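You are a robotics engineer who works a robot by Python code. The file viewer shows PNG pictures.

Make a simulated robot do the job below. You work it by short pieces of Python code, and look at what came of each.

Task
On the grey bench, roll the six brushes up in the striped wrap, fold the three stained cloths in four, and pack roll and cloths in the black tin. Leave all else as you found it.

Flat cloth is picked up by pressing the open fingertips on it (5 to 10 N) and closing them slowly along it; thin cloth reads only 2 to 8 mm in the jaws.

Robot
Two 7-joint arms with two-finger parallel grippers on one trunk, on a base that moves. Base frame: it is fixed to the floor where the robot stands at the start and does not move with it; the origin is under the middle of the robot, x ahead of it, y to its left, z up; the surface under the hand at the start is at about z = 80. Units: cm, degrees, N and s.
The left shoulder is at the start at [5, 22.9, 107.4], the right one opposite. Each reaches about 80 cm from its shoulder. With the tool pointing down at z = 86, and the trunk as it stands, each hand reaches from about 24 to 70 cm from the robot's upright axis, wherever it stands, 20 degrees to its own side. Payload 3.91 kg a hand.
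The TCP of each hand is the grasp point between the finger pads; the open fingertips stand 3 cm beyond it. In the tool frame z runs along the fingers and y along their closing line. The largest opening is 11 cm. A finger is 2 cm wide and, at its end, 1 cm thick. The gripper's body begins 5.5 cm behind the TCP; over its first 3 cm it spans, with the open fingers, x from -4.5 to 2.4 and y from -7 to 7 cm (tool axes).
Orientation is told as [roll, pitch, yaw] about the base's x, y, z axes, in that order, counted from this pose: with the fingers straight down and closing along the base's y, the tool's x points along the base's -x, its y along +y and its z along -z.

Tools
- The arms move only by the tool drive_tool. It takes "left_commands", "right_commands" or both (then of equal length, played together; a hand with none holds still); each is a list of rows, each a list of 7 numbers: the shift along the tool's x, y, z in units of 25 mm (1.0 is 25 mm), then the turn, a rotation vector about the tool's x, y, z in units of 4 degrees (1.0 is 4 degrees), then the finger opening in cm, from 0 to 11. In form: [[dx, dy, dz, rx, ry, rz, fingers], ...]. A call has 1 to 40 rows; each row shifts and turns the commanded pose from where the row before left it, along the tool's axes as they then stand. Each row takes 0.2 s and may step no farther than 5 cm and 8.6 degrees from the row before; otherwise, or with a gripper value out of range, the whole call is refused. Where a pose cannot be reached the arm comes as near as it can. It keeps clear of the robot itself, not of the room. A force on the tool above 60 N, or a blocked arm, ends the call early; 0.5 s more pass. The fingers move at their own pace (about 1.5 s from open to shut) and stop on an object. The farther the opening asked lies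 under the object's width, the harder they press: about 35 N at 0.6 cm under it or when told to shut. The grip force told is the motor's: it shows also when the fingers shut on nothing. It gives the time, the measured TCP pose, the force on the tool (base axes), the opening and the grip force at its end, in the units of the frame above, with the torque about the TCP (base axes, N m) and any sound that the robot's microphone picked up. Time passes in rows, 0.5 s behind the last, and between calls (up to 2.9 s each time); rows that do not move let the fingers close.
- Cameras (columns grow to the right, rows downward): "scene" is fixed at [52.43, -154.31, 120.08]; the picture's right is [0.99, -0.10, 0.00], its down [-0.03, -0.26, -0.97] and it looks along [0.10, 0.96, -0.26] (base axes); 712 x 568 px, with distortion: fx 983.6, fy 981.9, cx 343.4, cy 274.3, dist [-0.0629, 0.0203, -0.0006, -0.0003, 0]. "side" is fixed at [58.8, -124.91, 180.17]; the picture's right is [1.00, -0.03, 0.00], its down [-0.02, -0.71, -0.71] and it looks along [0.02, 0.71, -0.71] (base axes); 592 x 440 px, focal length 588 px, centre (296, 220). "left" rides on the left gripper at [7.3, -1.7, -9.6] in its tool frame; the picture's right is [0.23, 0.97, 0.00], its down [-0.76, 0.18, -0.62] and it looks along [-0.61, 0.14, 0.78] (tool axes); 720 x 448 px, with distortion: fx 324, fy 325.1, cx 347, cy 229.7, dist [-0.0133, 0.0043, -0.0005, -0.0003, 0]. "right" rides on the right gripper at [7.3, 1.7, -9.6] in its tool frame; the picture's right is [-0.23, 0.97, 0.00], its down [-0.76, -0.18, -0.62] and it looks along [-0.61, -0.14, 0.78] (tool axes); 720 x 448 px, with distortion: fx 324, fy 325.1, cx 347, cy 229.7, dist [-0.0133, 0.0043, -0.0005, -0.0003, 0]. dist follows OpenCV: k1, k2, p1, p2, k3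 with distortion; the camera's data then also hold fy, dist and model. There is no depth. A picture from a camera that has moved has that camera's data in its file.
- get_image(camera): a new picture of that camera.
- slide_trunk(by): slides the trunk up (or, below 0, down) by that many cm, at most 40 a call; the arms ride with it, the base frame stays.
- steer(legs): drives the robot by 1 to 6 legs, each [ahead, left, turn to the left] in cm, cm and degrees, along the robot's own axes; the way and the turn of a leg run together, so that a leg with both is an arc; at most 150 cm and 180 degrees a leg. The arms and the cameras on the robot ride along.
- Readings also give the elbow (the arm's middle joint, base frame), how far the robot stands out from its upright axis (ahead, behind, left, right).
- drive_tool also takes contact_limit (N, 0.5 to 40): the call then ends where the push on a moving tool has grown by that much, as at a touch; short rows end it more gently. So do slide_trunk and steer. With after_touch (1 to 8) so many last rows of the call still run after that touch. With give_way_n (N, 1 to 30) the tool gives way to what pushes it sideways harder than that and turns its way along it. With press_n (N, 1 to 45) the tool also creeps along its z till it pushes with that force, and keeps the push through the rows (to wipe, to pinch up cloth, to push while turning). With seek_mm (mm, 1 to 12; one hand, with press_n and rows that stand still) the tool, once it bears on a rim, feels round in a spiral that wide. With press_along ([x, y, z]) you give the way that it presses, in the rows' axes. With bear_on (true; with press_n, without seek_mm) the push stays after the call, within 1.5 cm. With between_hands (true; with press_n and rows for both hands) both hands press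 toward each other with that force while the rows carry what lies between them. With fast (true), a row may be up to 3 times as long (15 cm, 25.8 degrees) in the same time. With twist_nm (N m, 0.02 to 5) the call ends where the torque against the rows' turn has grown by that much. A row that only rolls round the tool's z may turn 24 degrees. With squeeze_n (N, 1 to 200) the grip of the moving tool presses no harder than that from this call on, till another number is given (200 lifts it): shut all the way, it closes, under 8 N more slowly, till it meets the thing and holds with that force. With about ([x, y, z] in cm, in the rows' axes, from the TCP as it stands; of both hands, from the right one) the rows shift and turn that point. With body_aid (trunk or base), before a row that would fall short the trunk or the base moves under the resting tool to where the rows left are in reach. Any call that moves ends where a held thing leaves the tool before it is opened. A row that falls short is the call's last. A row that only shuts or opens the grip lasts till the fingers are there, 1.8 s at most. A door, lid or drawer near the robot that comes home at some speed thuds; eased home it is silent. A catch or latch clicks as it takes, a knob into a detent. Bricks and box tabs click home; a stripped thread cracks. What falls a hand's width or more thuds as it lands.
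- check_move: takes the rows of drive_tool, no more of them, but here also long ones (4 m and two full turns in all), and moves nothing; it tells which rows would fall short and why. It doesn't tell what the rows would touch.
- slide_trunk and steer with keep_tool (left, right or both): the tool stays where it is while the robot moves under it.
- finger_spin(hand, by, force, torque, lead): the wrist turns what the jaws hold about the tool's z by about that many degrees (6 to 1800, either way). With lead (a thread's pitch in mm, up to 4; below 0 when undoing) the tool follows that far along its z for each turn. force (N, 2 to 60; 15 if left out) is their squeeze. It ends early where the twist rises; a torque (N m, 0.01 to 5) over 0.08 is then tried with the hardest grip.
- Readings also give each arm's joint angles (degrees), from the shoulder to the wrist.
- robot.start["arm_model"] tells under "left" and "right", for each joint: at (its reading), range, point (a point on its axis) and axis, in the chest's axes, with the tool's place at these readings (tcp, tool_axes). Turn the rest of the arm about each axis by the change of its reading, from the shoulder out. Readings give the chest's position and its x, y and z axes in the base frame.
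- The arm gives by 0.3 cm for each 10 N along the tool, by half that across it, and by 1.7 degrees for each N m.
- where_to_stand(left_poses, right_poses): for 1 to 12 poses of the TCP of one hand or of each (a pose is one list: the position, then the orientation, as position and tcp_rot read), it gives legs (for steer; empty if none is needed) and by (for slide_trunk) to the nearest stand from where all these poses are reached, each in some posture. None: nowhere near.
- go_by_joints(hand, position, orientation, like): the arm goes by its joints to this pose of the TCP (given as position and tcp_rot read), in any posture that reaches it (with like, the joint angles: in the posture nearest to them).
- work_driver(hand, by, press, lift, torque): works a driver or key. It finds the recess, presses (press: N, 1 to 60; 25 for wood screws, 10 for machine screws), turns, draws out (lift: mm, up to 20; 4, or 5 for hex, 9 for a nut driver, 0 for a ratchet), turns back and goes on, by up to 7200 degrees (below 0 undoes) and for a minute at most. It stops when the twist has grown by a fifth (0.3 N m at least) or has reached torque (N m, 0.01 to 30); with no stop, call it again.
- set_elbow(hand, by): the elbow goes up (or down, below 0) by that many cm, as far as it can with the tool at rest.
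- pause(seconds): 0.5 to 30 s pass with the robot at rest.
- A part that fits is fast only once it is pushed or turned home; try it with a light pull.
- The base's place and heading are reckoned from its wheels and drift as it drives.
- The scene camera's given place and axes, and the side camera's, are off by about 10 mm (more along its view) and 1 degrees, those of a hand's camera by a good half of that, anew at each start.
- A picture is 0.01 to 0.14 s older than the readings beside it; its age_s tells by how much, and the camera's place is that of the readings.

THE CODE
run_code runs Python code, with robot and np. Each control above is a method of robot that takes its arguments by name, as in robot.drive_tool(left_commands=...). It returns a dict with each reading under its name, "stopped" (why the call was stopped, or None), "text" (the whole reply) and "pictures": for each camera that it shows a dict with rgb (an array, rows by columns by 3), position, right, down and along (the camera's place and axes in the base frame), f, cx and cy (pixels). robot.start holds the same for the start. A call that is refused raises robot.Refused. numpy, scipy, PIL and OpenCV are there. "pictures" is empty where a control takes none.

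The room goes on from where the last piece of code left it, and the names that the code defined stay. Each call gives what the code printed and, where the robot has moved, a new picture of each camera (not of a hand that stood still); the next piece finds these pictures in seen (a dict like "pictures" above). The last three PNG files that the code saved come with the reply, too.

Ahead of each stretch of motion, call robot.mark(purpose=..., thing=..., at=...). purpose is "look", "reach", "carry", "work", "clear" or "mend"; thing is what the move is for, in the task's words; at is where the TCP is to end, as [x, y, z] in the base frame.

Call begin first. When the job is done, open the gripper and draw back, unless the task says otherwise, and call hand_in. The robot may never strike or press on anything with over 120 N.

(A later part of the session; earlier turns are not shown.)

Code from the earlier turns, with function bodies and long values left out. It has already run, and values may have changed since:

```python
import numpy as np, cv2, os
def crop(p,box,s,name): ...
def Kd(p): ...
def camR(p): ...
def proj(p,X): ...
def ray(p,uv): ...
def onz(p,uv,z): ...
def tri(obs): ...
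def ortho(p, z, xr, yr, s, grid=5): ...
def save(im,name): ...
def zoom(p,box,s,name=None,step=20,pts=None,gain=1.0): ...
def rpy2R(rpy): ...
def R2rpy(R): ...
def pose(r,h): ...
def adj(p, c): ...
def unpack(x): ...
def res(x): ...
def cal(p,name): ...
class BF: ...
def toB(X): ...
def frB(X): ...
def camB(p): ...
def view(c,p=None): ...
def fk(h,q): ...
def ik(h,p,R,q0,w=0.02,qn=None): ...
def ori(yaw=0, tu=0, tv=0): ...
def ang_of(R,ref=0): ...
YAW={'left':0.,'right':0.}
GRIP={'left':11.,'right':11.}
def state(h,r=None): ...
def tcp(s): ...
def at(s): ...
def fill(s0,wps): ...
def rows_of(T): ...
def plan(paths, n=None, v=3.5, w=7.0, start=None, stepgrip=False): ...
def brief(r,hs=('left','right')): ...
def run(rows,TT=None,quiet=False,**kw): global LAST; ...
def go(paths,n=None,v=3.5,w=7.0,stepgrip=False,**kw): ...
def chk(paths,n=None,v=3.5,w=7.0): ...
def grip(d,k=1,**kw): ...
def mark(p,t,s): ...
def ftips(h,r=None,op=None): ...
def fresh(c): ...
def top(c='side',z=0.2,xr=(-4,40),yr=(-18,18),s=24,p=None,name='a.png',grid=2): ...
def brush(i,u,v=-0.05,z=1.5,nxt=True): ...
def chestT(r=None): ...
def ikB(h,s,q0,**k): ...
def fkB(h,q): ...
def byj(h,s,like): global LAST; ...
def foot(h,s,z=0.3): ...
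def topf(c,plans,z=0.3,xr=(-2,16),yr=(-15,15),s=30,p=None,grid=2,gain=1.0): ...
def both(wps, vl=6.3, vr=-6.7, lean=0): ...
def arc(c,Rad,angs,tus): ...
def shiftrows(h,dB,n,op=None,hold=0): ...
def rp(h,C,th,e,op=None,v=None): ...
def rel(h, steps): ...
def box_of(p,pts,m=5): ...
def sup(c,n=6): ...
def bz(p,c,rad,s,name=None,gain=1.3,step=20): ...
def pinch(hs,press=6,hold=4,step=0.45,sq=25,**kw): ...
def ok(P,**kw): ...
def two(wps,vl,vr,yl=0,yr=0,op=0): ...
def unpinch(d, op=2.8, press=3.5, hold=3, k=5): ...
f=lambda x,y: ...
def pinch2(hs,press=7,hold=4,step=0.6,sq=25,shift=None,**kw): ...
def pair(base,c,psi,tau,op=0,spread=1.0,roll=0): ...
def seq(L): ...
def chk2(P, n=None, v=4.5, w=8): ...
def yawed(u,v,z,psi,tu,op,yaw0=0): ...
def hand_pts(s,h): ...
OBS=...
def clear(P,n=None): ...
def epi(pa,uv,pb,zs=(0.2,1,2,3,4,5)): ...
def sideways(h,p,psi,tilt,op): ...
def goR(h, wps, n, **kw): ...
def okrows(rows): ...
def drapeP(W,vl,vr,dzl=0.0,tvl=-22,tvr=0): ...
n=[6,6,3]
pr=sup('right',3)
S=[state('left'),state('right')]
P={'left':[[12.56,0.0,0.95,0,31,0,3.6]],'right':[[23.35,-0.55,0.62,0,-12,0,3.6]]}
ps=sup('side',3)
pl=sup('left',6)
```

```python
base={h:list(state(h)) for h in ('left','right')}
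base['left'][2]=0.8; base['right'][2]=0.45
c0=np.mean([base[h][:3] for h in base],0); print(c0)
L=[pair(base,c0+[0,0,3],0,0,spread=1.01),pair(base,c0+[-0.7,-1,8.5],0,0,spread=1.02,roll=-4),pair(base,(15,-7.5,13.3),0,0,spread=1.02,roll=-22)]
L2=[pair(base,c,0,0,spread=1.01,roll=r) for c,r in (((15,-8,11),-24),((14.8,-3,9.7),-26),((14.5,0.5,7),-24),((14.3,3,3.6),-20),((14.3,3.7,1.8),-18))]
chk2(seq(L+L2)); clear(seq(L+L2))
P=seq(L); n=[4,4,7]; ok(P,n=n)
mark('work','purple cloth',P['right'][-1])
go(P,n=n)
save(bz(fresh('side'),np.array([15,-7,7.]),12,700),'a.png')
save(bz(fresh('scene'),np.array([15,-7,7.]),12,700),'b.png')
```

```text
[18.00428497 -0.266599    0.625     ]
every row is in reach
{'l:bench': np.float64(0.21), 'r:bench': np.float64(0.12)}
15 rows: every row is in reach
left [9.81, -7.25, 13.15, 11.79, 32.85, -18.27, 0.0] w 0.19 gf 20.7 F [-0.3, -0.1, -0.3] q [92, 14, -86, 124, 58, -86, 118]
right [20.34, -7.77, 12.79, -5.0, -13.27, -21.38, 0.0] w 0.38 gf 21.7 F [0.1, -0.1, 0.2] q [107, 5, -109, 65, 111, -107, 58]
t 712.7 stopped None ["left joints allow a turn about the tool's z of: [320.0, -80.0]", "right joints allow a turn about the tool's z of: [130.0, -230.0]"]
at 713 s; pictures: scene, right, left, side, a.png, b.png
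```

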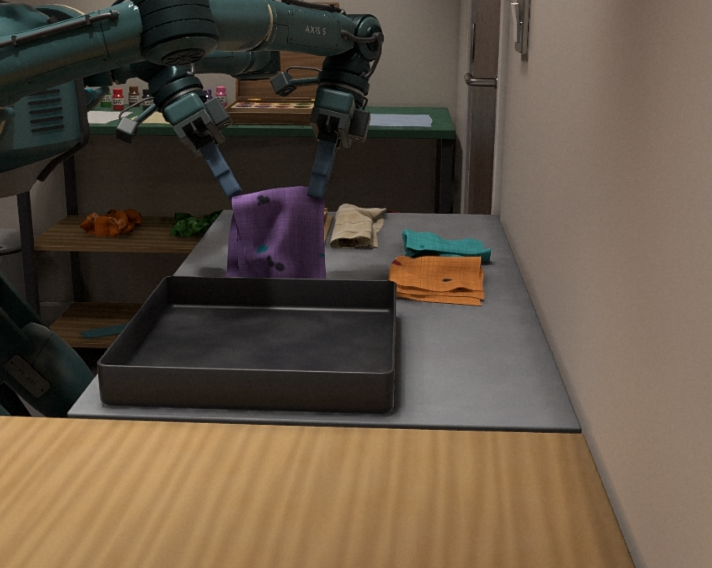

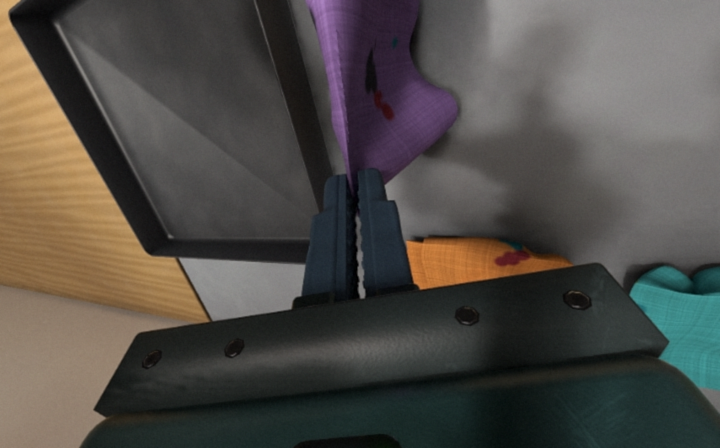

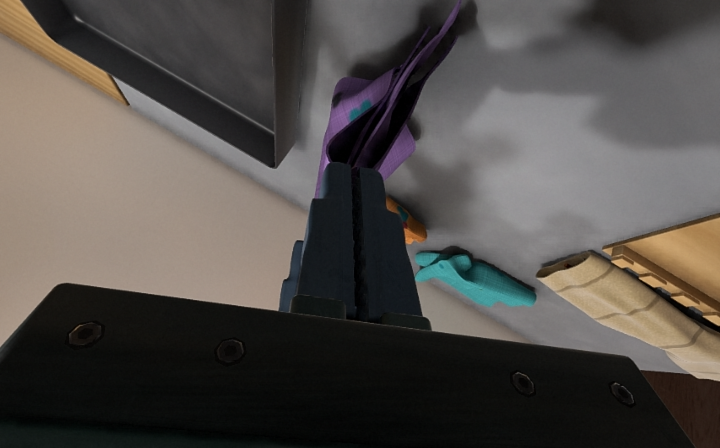

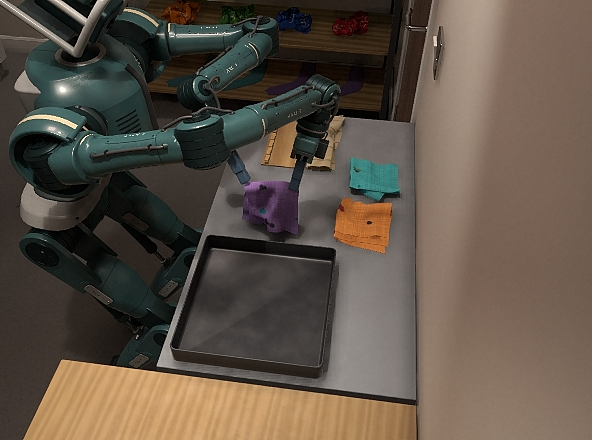

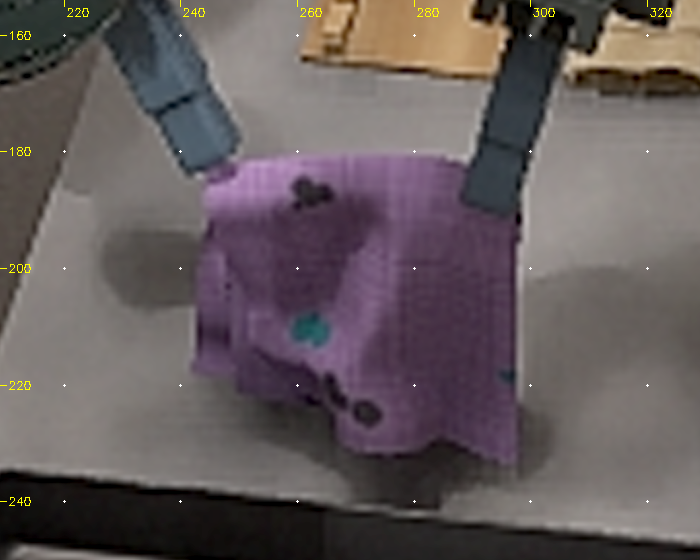

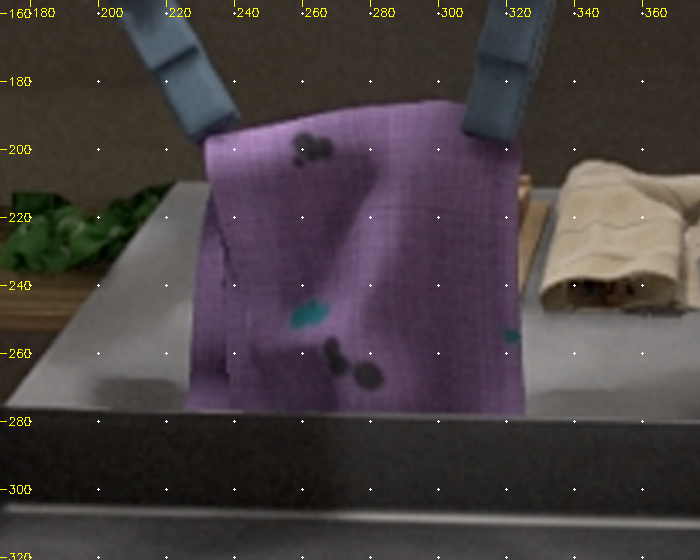

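```python
P=seq([pair(base,c,0,0,spread=1.02,roll=r) for c,r in (((15,-7.6,11.6),-24),((14.8,-2.0,9.8),-26))]); n=[2,7]; ok(P,n=n)
mark('work','purple cloth',P['right'][-1])
go(P,n=n)
save(bz(fresh('side'),np.array([15,-5,5.]),12,700),'a.png')
```

```text
9 rows: every row is in reach
left [9.43, -1.76, 9.9, 14.16, 33.44, -22.21, 0.0] w 0.19 gf 21.7 F [0.9, -0.5, 0.2] q [86, 28, -89, 135, 50, -79, 117]
right [20.07, -2.32, 9.62, -5.6, -13.34, -25.32, 0.0] w 0.38 gf 21.6 F [-1.2, -0.2, 0.4] q [101, -8, -109, 53, 108, -109, 59]
t 716.6 stopped None ["left joints allow a turn about the tool's z of: [340.0, -100.0]", "right joints allow a turn about the tool's z of: [120.0, -230.0]"]
at 717 s; pictures: scene, right, left, side, a.png
```

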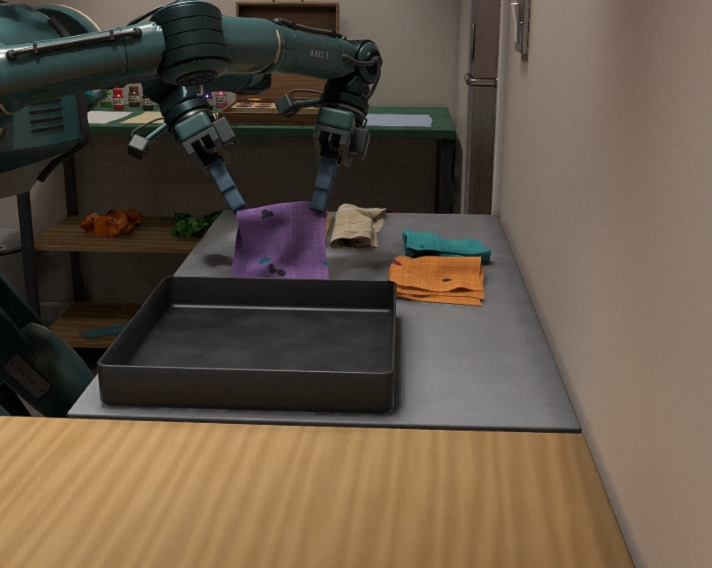

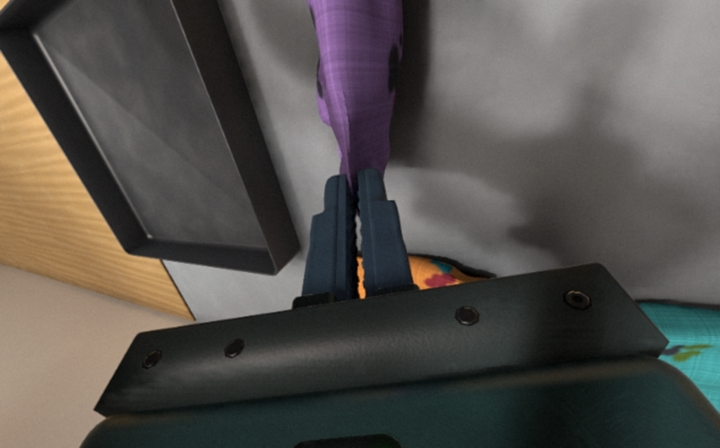

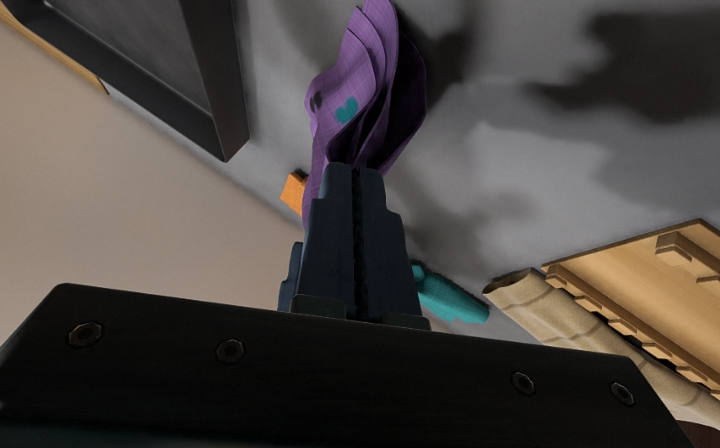

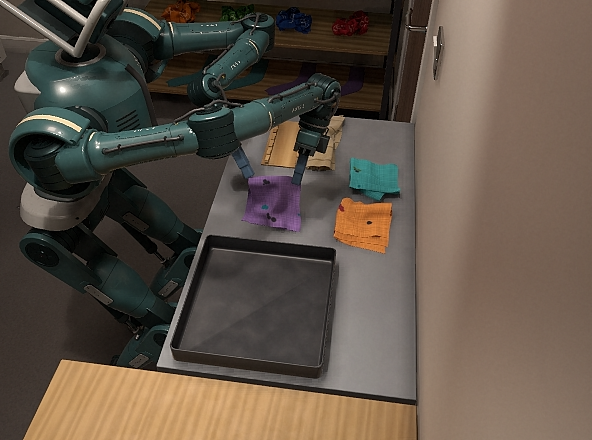

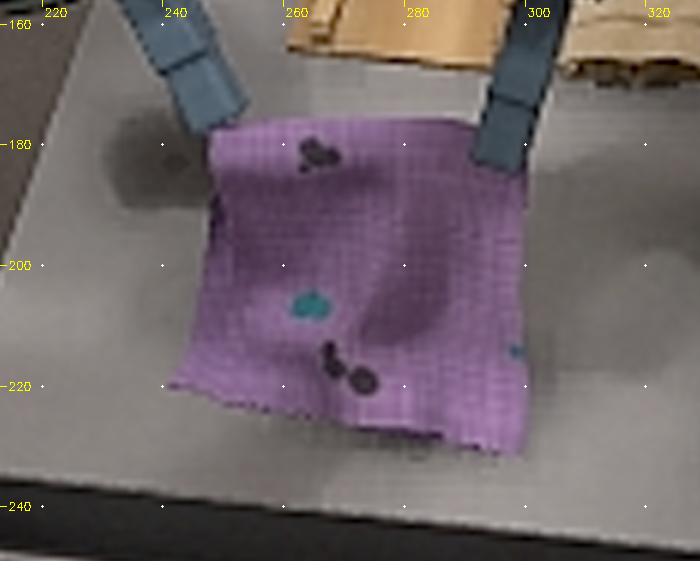

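```python
L=[pair(base,c,0,0,spread=1.01,roll=r) for c,r in (((14.6,1,7.2),-24),((14.4,3.2,3.8),-20),((14.4,3.9,1.9),-18))]
L+=[pair(base,(14.4,4.9,2.3),0,0,op=2.5,spread=1.01,roll=-17),pair(base,(14.4,5.4,3.8),0,0,op=3.6,spread=1.04,roll=-14),pair(base,(14.4,5.0,7.5),0,0,op=3.6,spread=1.15,roll=-8)]
P=seq(L); n=[4,4,3,4,3,4]; ok(P,n=n); clear(P,n)
mark('work','purple cloth',P['right'][2])
go({h:P[h][:3] for h in P},n=n[:3])
mark('clear','purple cloth',P['right'][-1])
go({h:P[h][3:] for h in P},n=n[3:])
ps=sup('side',4); pr=sup('right',2); pl=sup('left',2)
save(np.hstack([top(p=q,z=0.6,xr=(4,26),yr=(-14,10),s=21,name=None) for q in (ps,pl,pr)]),'a.png')
```

```text
22 rows: every row is in reach
{'l:bench': np.float64(1.21), 'r:bench': np.float64(1.16)}
left [9.14, 4.2, 2.08, 9.55, 32.45, -15.86, 0.0] w 0.19 gf 21.3 F [1.1, -0.3, 0.1] q [80, 36, -100, 138, 38, -78, 113]
right [19.69, 3.69, 1.7, -3.74, -12.51, -16.94, 0.0] w 0.38 gf 21.3 F [-1.2, -0.5, 0.4] q [92, -14, -110, 44, 107, -98, 58]
t 719.4 stopped None ["left joints allow a turn about the tool's z of: [340.0, -130.0]", "right joints allow a turn about the tool's z of: [120.0, -230.0]"]
left [8.38, 5.31, 7.71, 4.22, 30.8, -6.94, 3.6] w 3.65 gf 0.0 F [-0.6, -0.4, -0.1] q [91, 31, -94, 138, 56, -90, 111]
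right [20.49, 4.7, 7.41, -1.73, -12.24, -7.73, 3.6] w 3.56 gf 0.1 F [-0.0, 0.1, 0.3] q [97, -9, -103, 49, 110, -98, 58]
t 722.1 stopped None ["left joints allow a turn about the tool's z of: [350.0, -80.0]", "right joints allow a turn about the tool's z of: [120.0, -230.0]"]
at 722 s; pictures: scene, right, left, side, a.png
```

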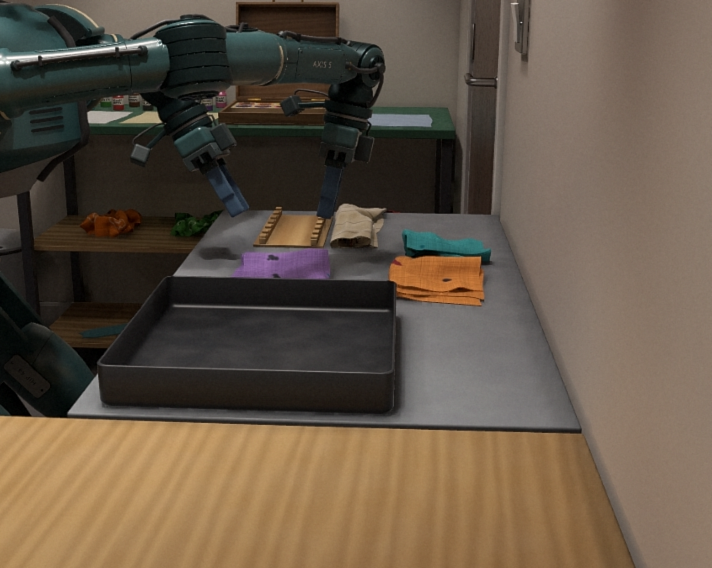

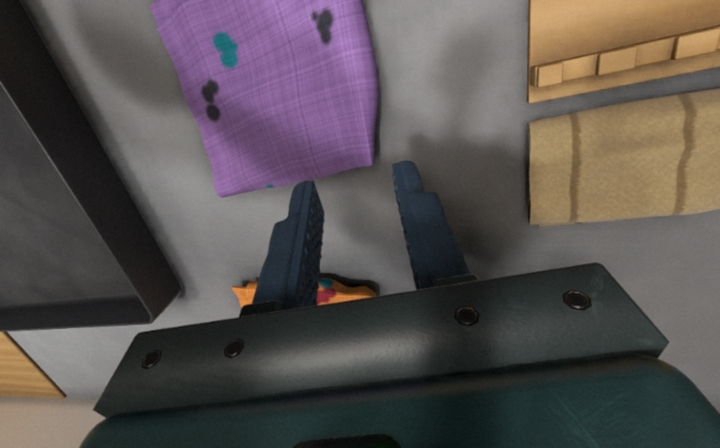

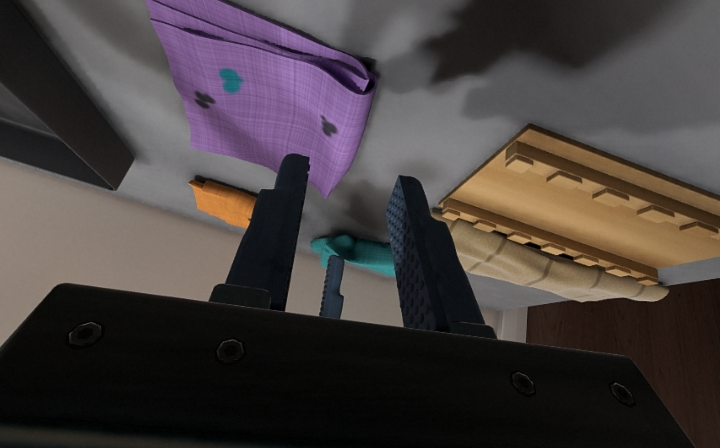

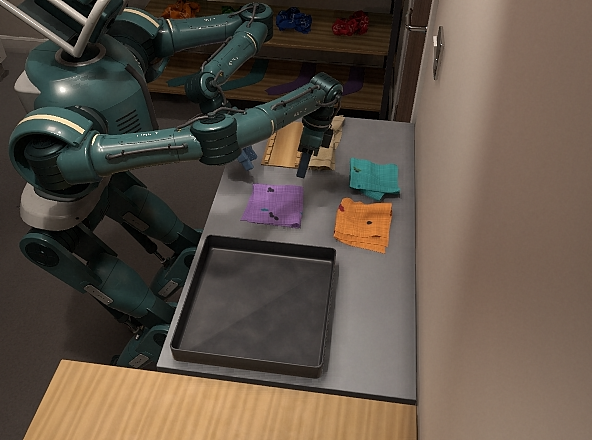

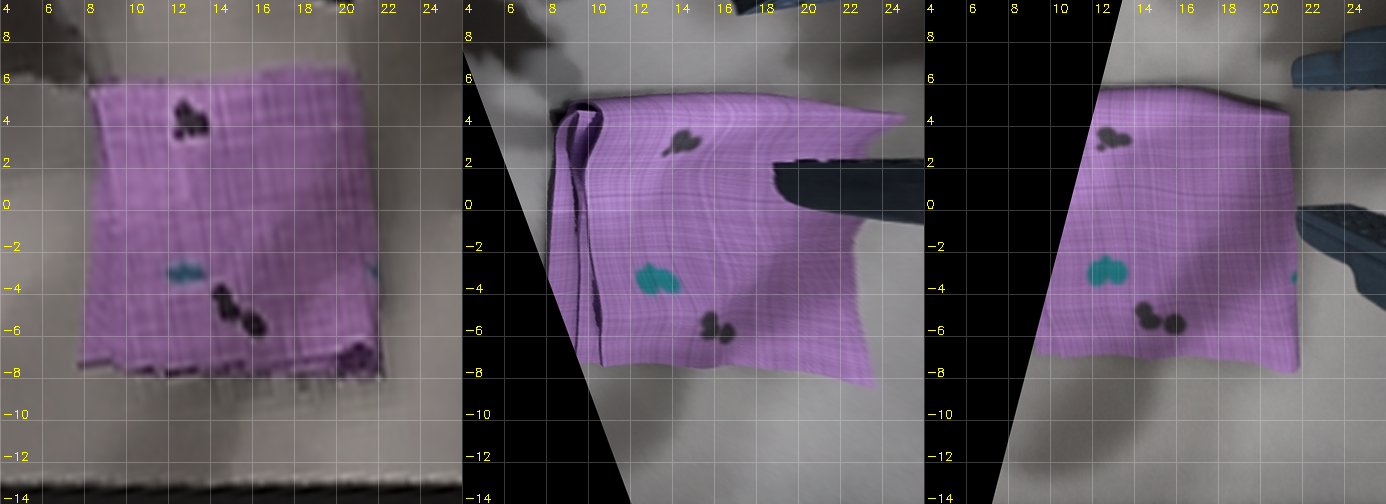

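```python
P={'left':[[15,15,9.5,-40,18,-4,5],[23,24.5,9,-85,2,0,7.4],[24.4,26,7,-90,0,0,7.6]],
   'right':[[24,-10,12,25,-6,0,3.6],[27,-28,14,60,0,12,3.6],[27,-36,14,80,0,25,3.6]]}
n=[7,7,4]; ok(P,n=n); clear(P,n)
mark('reach','roll',P['left'][-1])
go(P,n=n)
pl=sup('left',4); ps=sup('side',8); pc=sup('scene',8)
S=[state('left')]; S[0][2]=0.5
save(np.hstack([topf('left',S,1.5,(15,34),(10,40),28,p=pl,gain=1.2),topf('side',S,1.2,(15,34),(10,40),28,p=ps,gain=1.2)]),'a.png')
save(zoom(pc,(315,190,400,260),11,None,step=10,gain=1.5),'b.png')
```

```text
18 rows: every row is in reach
{'l:bench': np.float64(6.81), 'r:bench': np.float64(6.82)}
left [24.44, 26.01, 6.93, -89.75, 0.4, -0.1, 7.6] w 7.45 gf 0.1 F [-0.7, -0.4, -0.1] q [96, 45, -97, 85, 94, -87, -50]
right [27.12, -35.97, 13.91, 80.13, -0.36, 25.17, 3.6] w 3.56 gf 0.1 F [-0.4, 0.6, -0.3] q [96, 52, -88, 57, 114, -95, -72]
t 726.2 stopped None ["left joints allow a turn about the tool's z of: [120.0, -220.0]", "right joints allow a turn about the tool's z of: [250.0, -100.0]"]
at 726 s; pictures: scene, right, left, side, a.png, b.png
```

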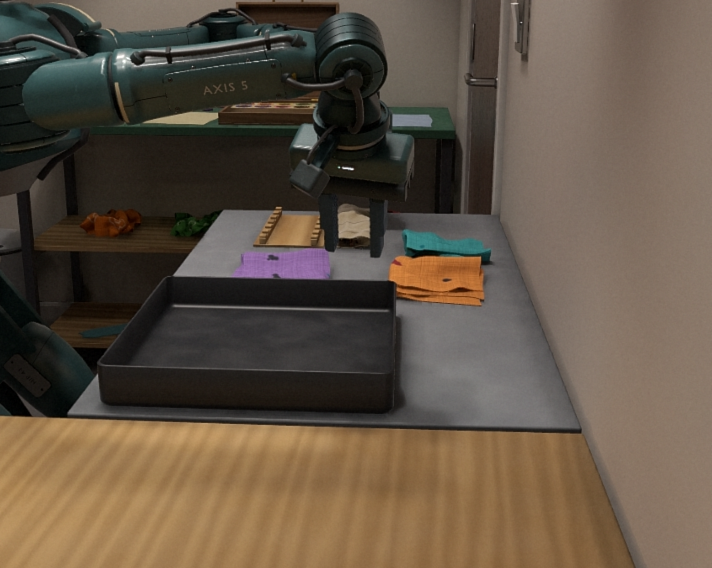

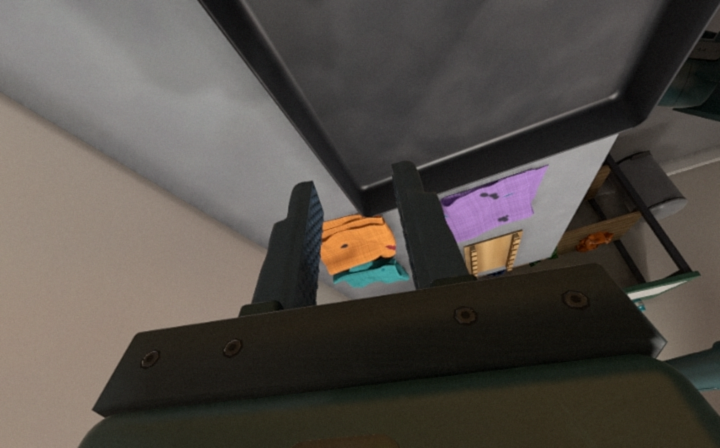

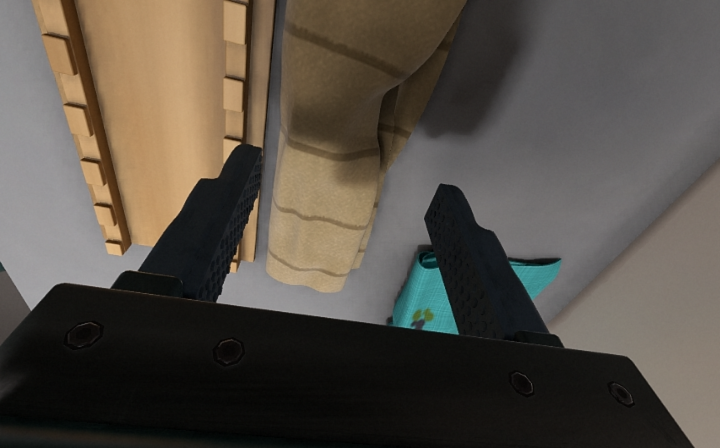

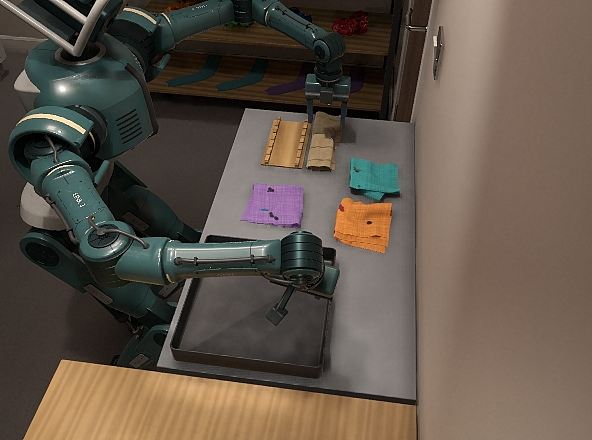

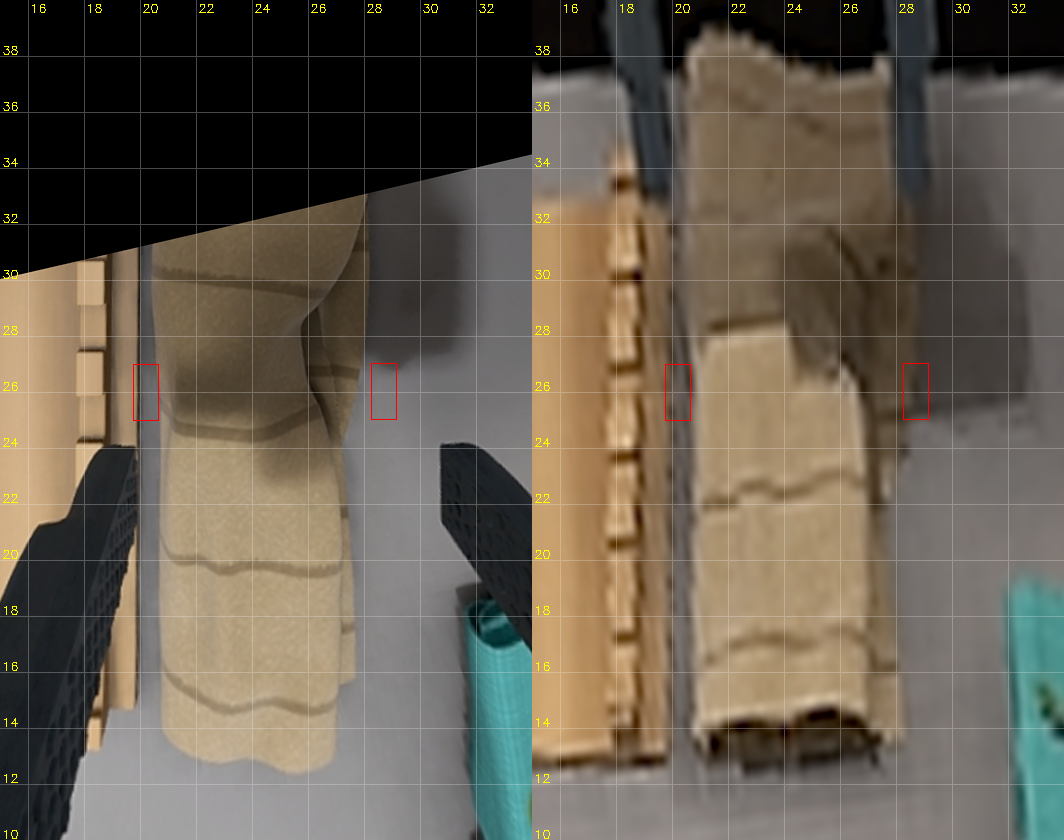

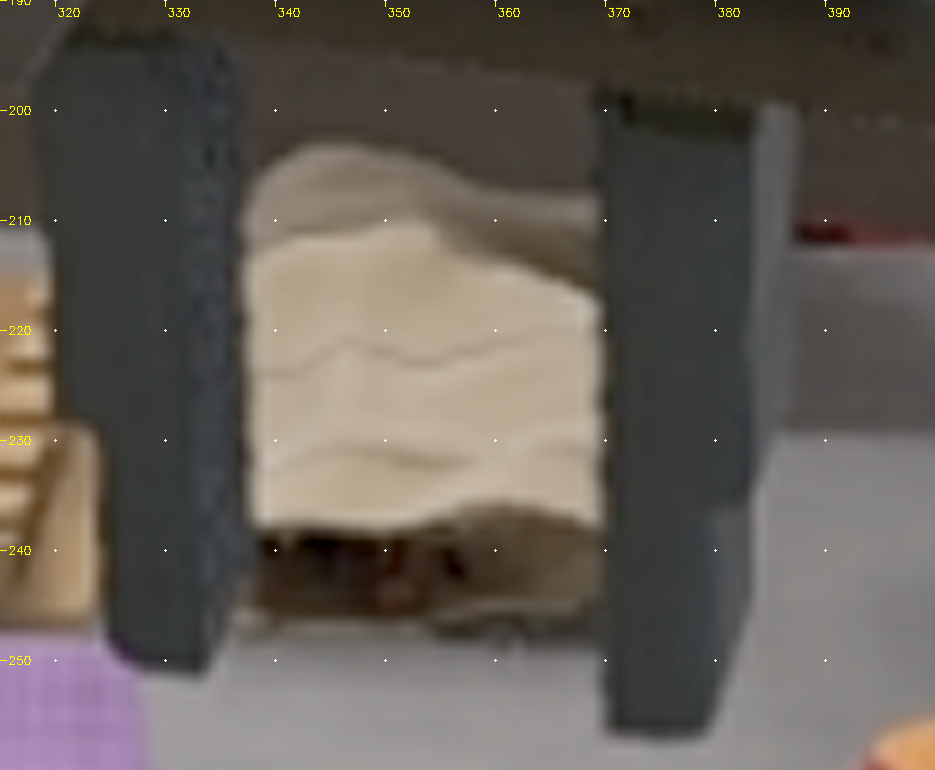

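```python
import inspect
for h in ('left','right'): print(h, np.round(state(h),2))
print(OBS); print(GRIP, YAW)
for c in ('side','scene','left'):
    p=fresh(c); save(p['rgb'],c+'_now.png')
```

```text
left [ 24.44  26.01   6.93 -89.75   0.4   -0.1    7.6 ]
right [ 27.12 -35.97  13.91  80.13  -0.36  25.17   3.6 ]
{'tinL': ((0.8, 31.2), (-15.6, -15.0), (0, 4.4)), 'tinR': ((0.8, 31.2), (-46, -45.3), (0, 4.4)), 'tinN': ((0.6, 1.4), (-46, -15), (0, 4.4)), 'tinF': ((30.6, 31.4), (-46, -15), (0, 4.4)), 'rack': ((8.8, 19.7), (13.7, 34), (0, 2.5)), 'wall': ((48.6, 60), (-80, 80), (0, 80)), 'roll': ((20.3, 29), (13.3, 37.5), (0, 2.7)), 'orange': ((30, 43), (-13, 4), (0, 3))}
{'left': 7.6, 'right': 3.6} {'left': np.float64(-90.0), 'right': np.float64(80.0)}
at 726 s; pictures: side_now.png, scene_now.png, left_now.png
```

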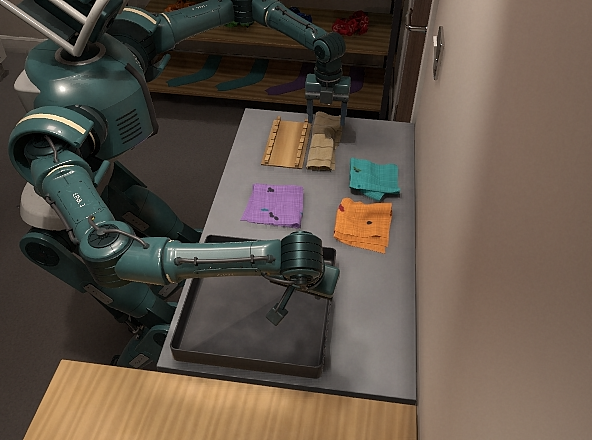

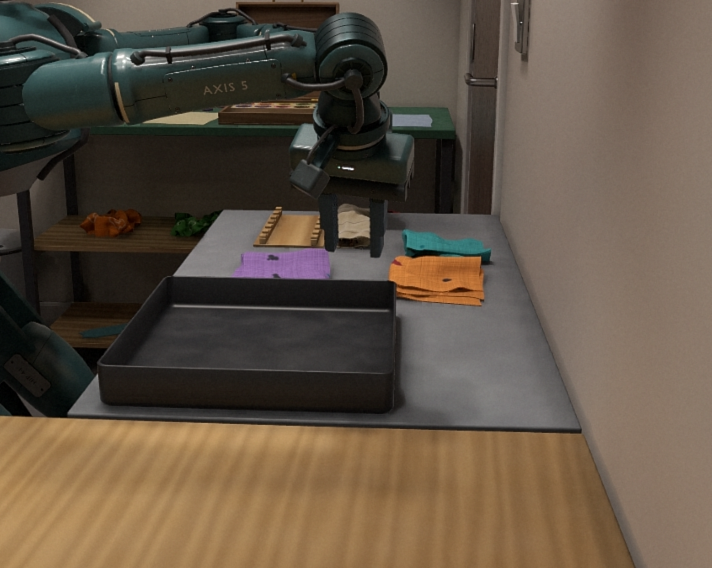

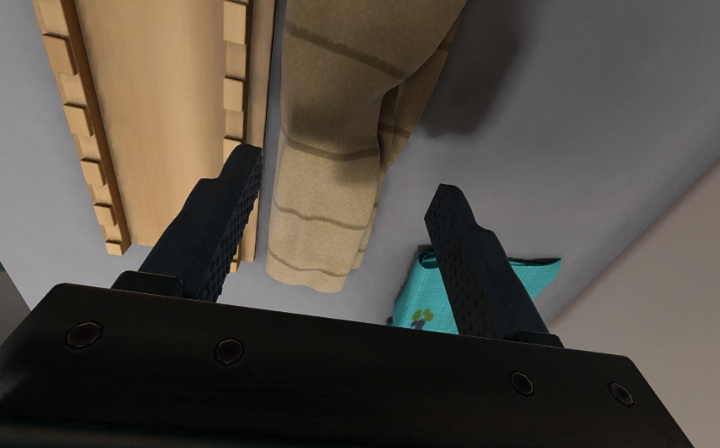

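```python
pl=fresh('left'); ps=sup('side',6)
s0=[24.4,26,0.3,-90,0,0,7.6]
a=topf('left',[s0],z=0.5,xr=(14,34),yr=(10,40),s=26,p=pl,gain=1.4)
b=topf('side',[s0],z=1.5,xr=(14,34),yr=(10,40),s=26,p=ps,gain=1.2)
save(np.hstack([a,b]),'a.png')
save(zoom(pl,(200,0,520,320),3,None,gain=1.5),'b.png')
save(bz(ps,np.array([24,25,1.]),16,900),'c.png')
```

```text
at 726 s; pictures: a.png, b.png, c.png
```

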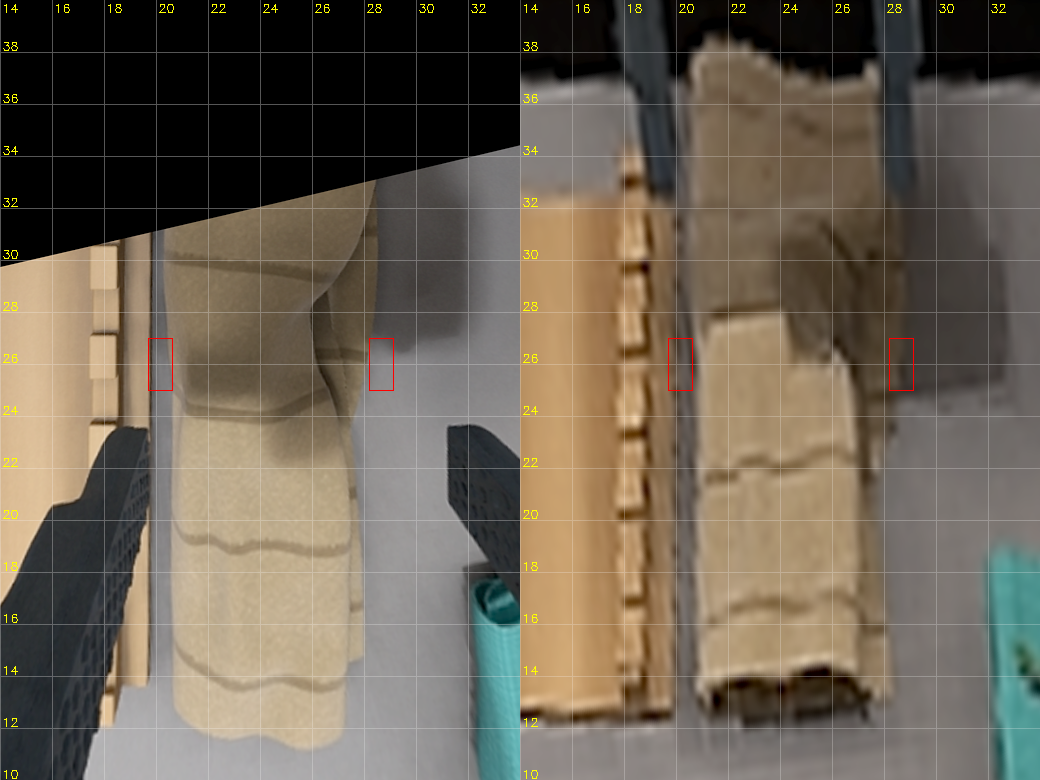

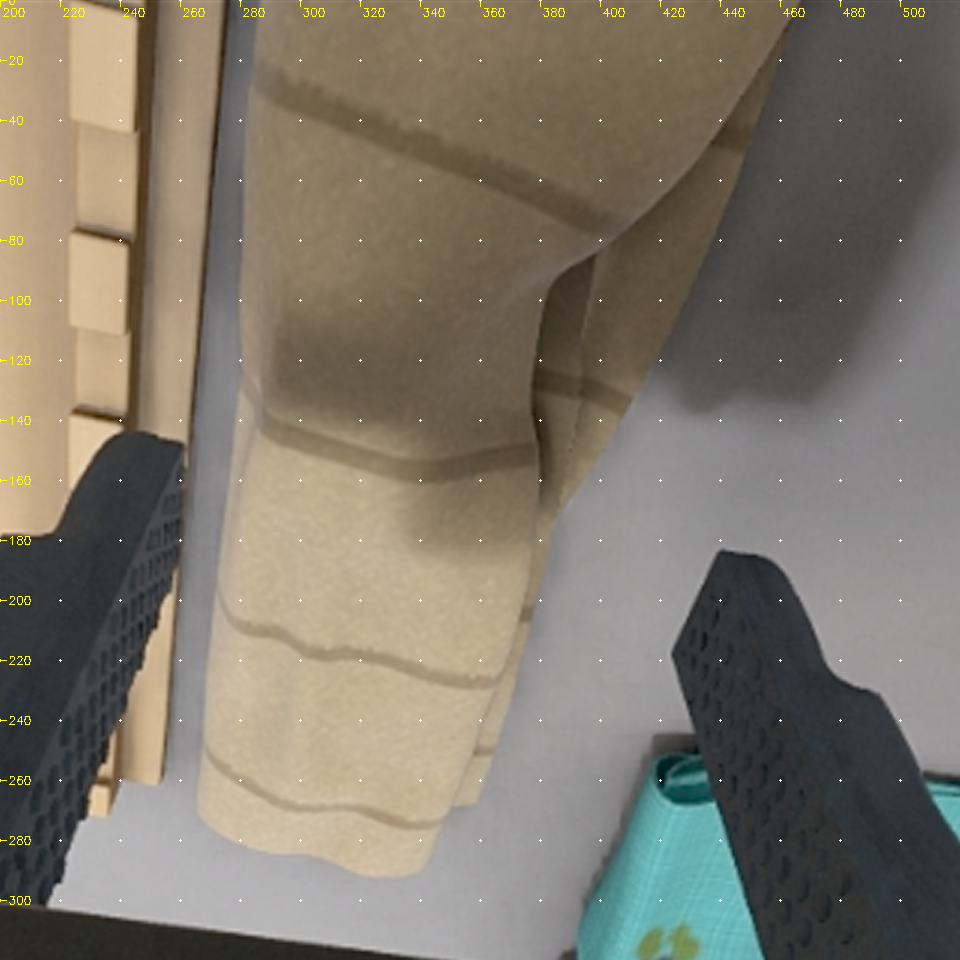

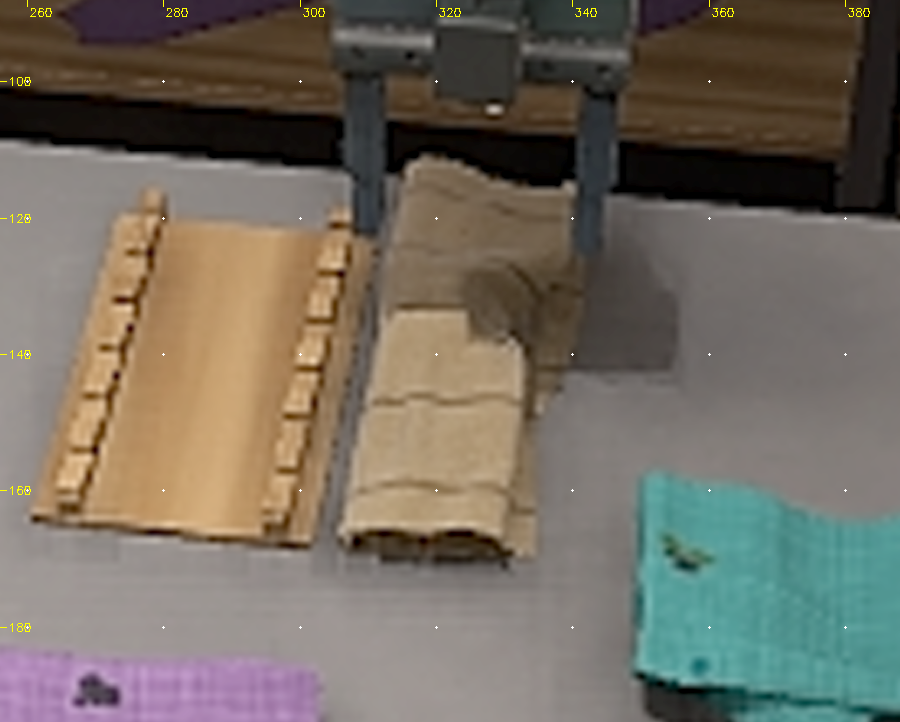

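```python
for s in ([16,-19.5,1,0,0,-12,3],[16,-19.5,1,0,5,-15,3],[16,-19.5,1,0,0,0,3],[16,-21,1,0,0,-15,3]):
    chk2({'left':[[24.6,26,10,-90,0,0,3],[20,0,10,-20,0,0,3],s[:2]+[10]+s[3:],s]})
mark('reach','striped wrap with the brushes',[24.6,26,0.3,-90,0,0,7.6])
go({'left':[[24.62,26,3.4,-90,0,0,7.6],[24.62,26,1.2,-90,0,0,7.6]]},n=[3,3],squeeze_n=25)
r=run({'left':rel('left',[((0,0,-0.2),7.6)]*7)},contact_limit=3)
print(np.round(state('left'),2))
```

```text
every row is in reach
every row is in reach
left hand would fall short: row 3, 4 (row 3: joint 2 at its end (1 is at the shoulder); short by 0.6 cm and 1.0 degrees; no clear posture reaches the last pose from here; it does with the base 10.0 cm ahead and 0.0 to the left; it does with the tool turned by [-15.0, 2.0, 0.0] degrees about the base axes; with body_aid the robot looks for a place from which the rows are in reach)
every row is in reach
left [24.54, 26.01, 1.19, -90.25, -0.0, -0.1, 7.6] w 7.45 gf 0.0 F [-0.6, -0.4, 0.1] q [90, 44, -98, 84, 91, -82, -51]
t 727.6 stopped None ["left joints allow a turn about the tool's z of: [120.0, -220.0]"]
left [24.55, 25.98, 0.43, -90.25, -0.0, -0.1, 7.6] w 7.45 gf 0.0 F [-0.8, -0.3, 0.6] q [90, 44, -100, 84, 92, -80, -51]
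t 729.6 stopped stopped in row 7 (left hand): the force on the tool changed by as much as was asked; the commanded pose now lies on the row's line, as far along as the tool got ["left joints allow a turn about the tool's z of: [120.0, -220.0]", "stopped in row 7 (left hand): the force on the tool changed by as much as was asked; the commanded pose now lies on the row's line, as far along as the tool got"]
[ 24.55  25.98   0.43 -90.25  -0.    -0.1    7.6 ]
at 730 s; pictures: scene, left, side
```

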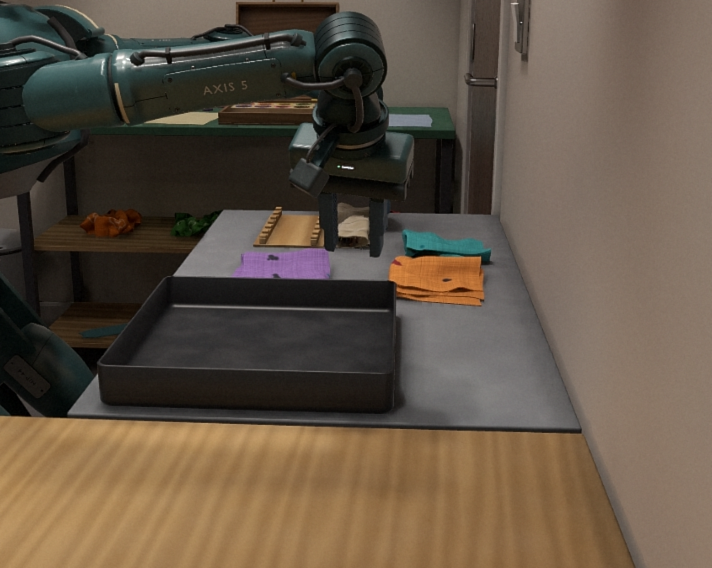

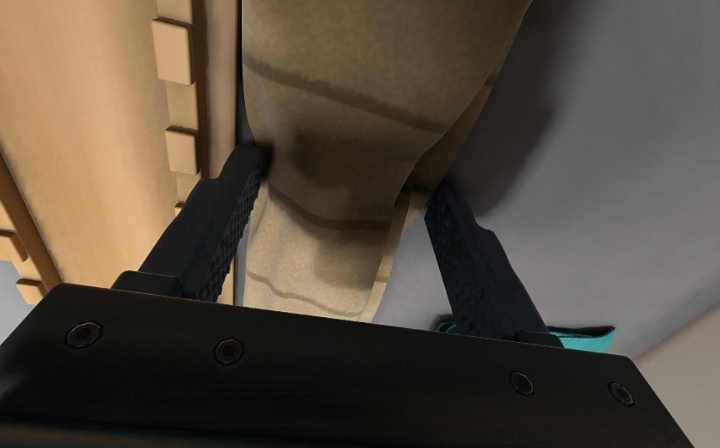

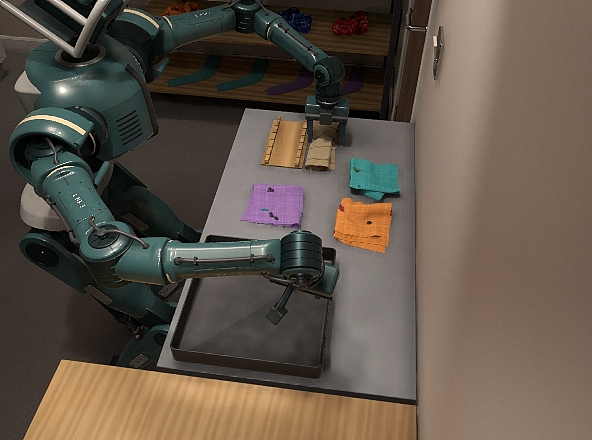

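```python
pl=fresh('left')
save(zoom(pl,(180,60,520,330),3,None,gain=1.7),'b.png')
save(topf('left',[state('left')],z=0.2,xr=(16,32),yr=(18,32),s=50,p=pl,gain=1.6),'a.png')
```

```text
at 730 s; pictures: b.png, a.png
```

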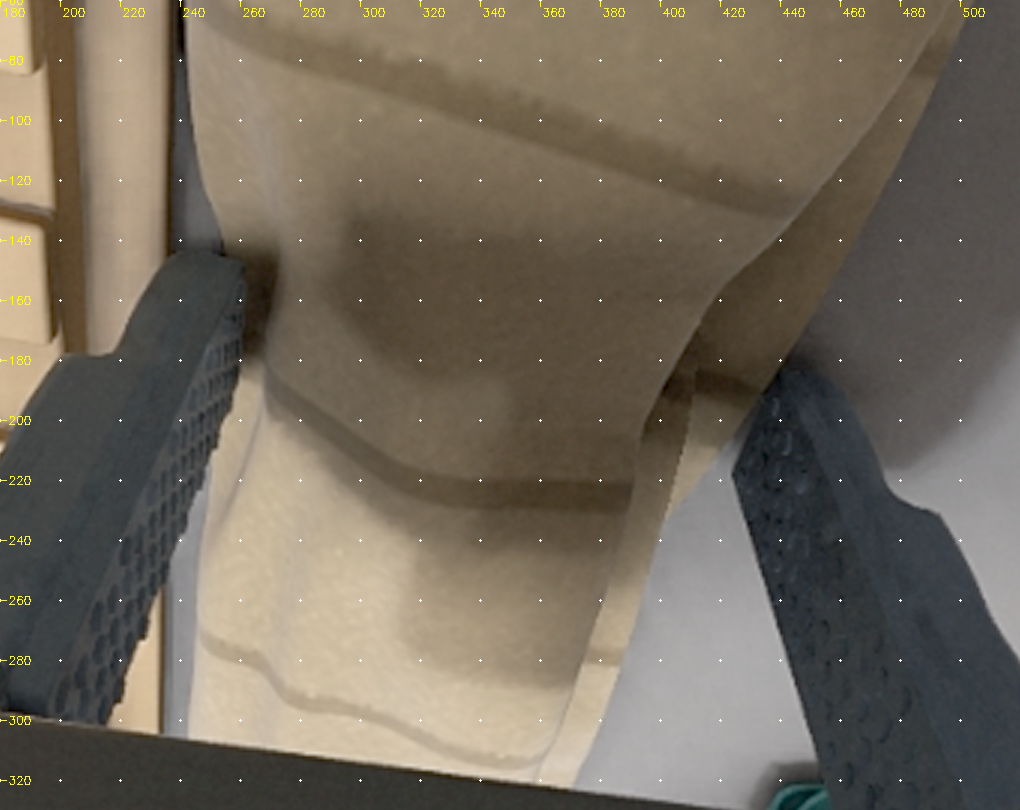

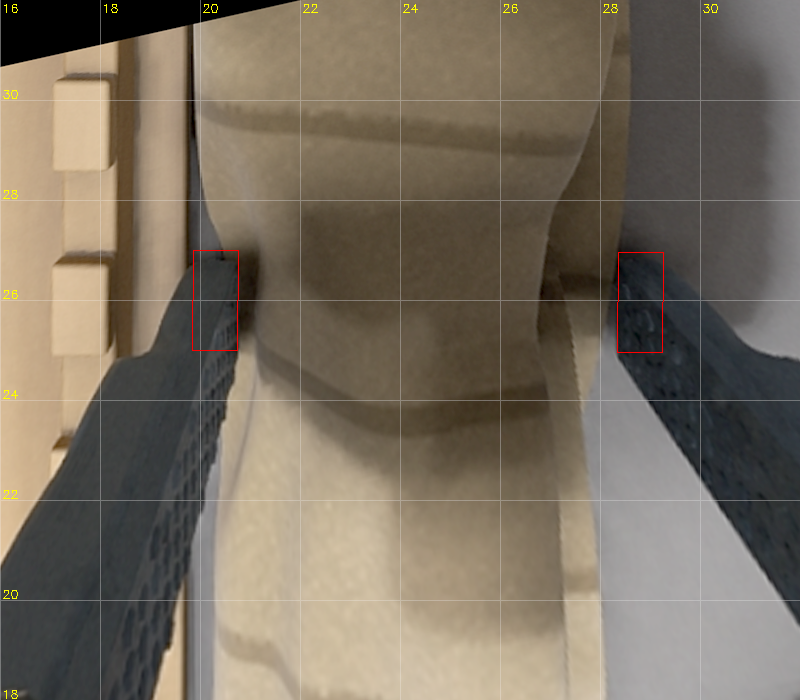

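```python
s=state('left')
ops=list(np.linspace(7.6,2.0,13))[1:]
wps=[[s[0],s[1],s[2]-0.08,-90,-1.0,0,7.6],[s[0],s[1],s[2]-0.08,-90,-1.0,0,7.6]]
rows,TT=plan({'left':wps},n=[1,2])
R=list(rows['left'])+[[0,0,0,0,0,0,o] for o in ops]+[[0,0,0,0,0,0,0]]*2
r=run({'left':R},press_n=3,squeeze_n=12)
print(r['text'][:900])
```

```text
left [24.57, 26.04, 0.41, -89.85, -1.0, 0.1, 0.0] w 3.46 gf 10.1 F [-0.6, 0.1, 4.2] q [90, 44, -100, 82, 92, -81, -51]
t 739.6 stopped None ["left joints allow a turn about the tool's z of: [120.0, -220.0]"]
time_s: 739.6
left_position: [70.72, 4.42, 83.16]
left_tcp_rot: [-1.0, 0.1, -99.2]
left_ft_force: [-0.6, 0.2, 4.2]
left_mean force: [-0.46, -0.27, 3.11]
left_wrist_torque: [0.09, -0.1, 0.01]
left_grip_width: 3.46
left_grip_force: 10.1
left_joint angles: [89.9, 43.5, -99.5, 82.2, 91.9, -81.3, -51.4]
left_elbow: [49.69, 25.0, 107.0]
right_position: [62.88, -58.43, 96.43]
right_tcp_rot: [5.0, -24.5, 69.5]
right_ft_force: [-0.5, 0.6, -0.6]
right_mean force: [-0.6, 0.71, -0.43]
right_wrist_torque: [-0.04, -0.05, -0.08]
right_grip_width: 3.56
right_grip_force: 0.1
right_joint angles: [95.9, 51.9, -87.9, 57.0, 114.4, -95.1, -71.9]
right_elbow: [32.2, -62.2, 109.58]
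left joints allow a turn about the tool's z of: [120.0, -220.0]
trunk travel left (down, up): [-29.4, 20.9]
robot x, y, heading: [14.52, -12.62, -9.5]
stands out: [61.0, 30.0, 49.0, 52.0]
chest position: [14.31, -12.68, 107.4]
chest
at 740 s; pictures: scene, left, side
```

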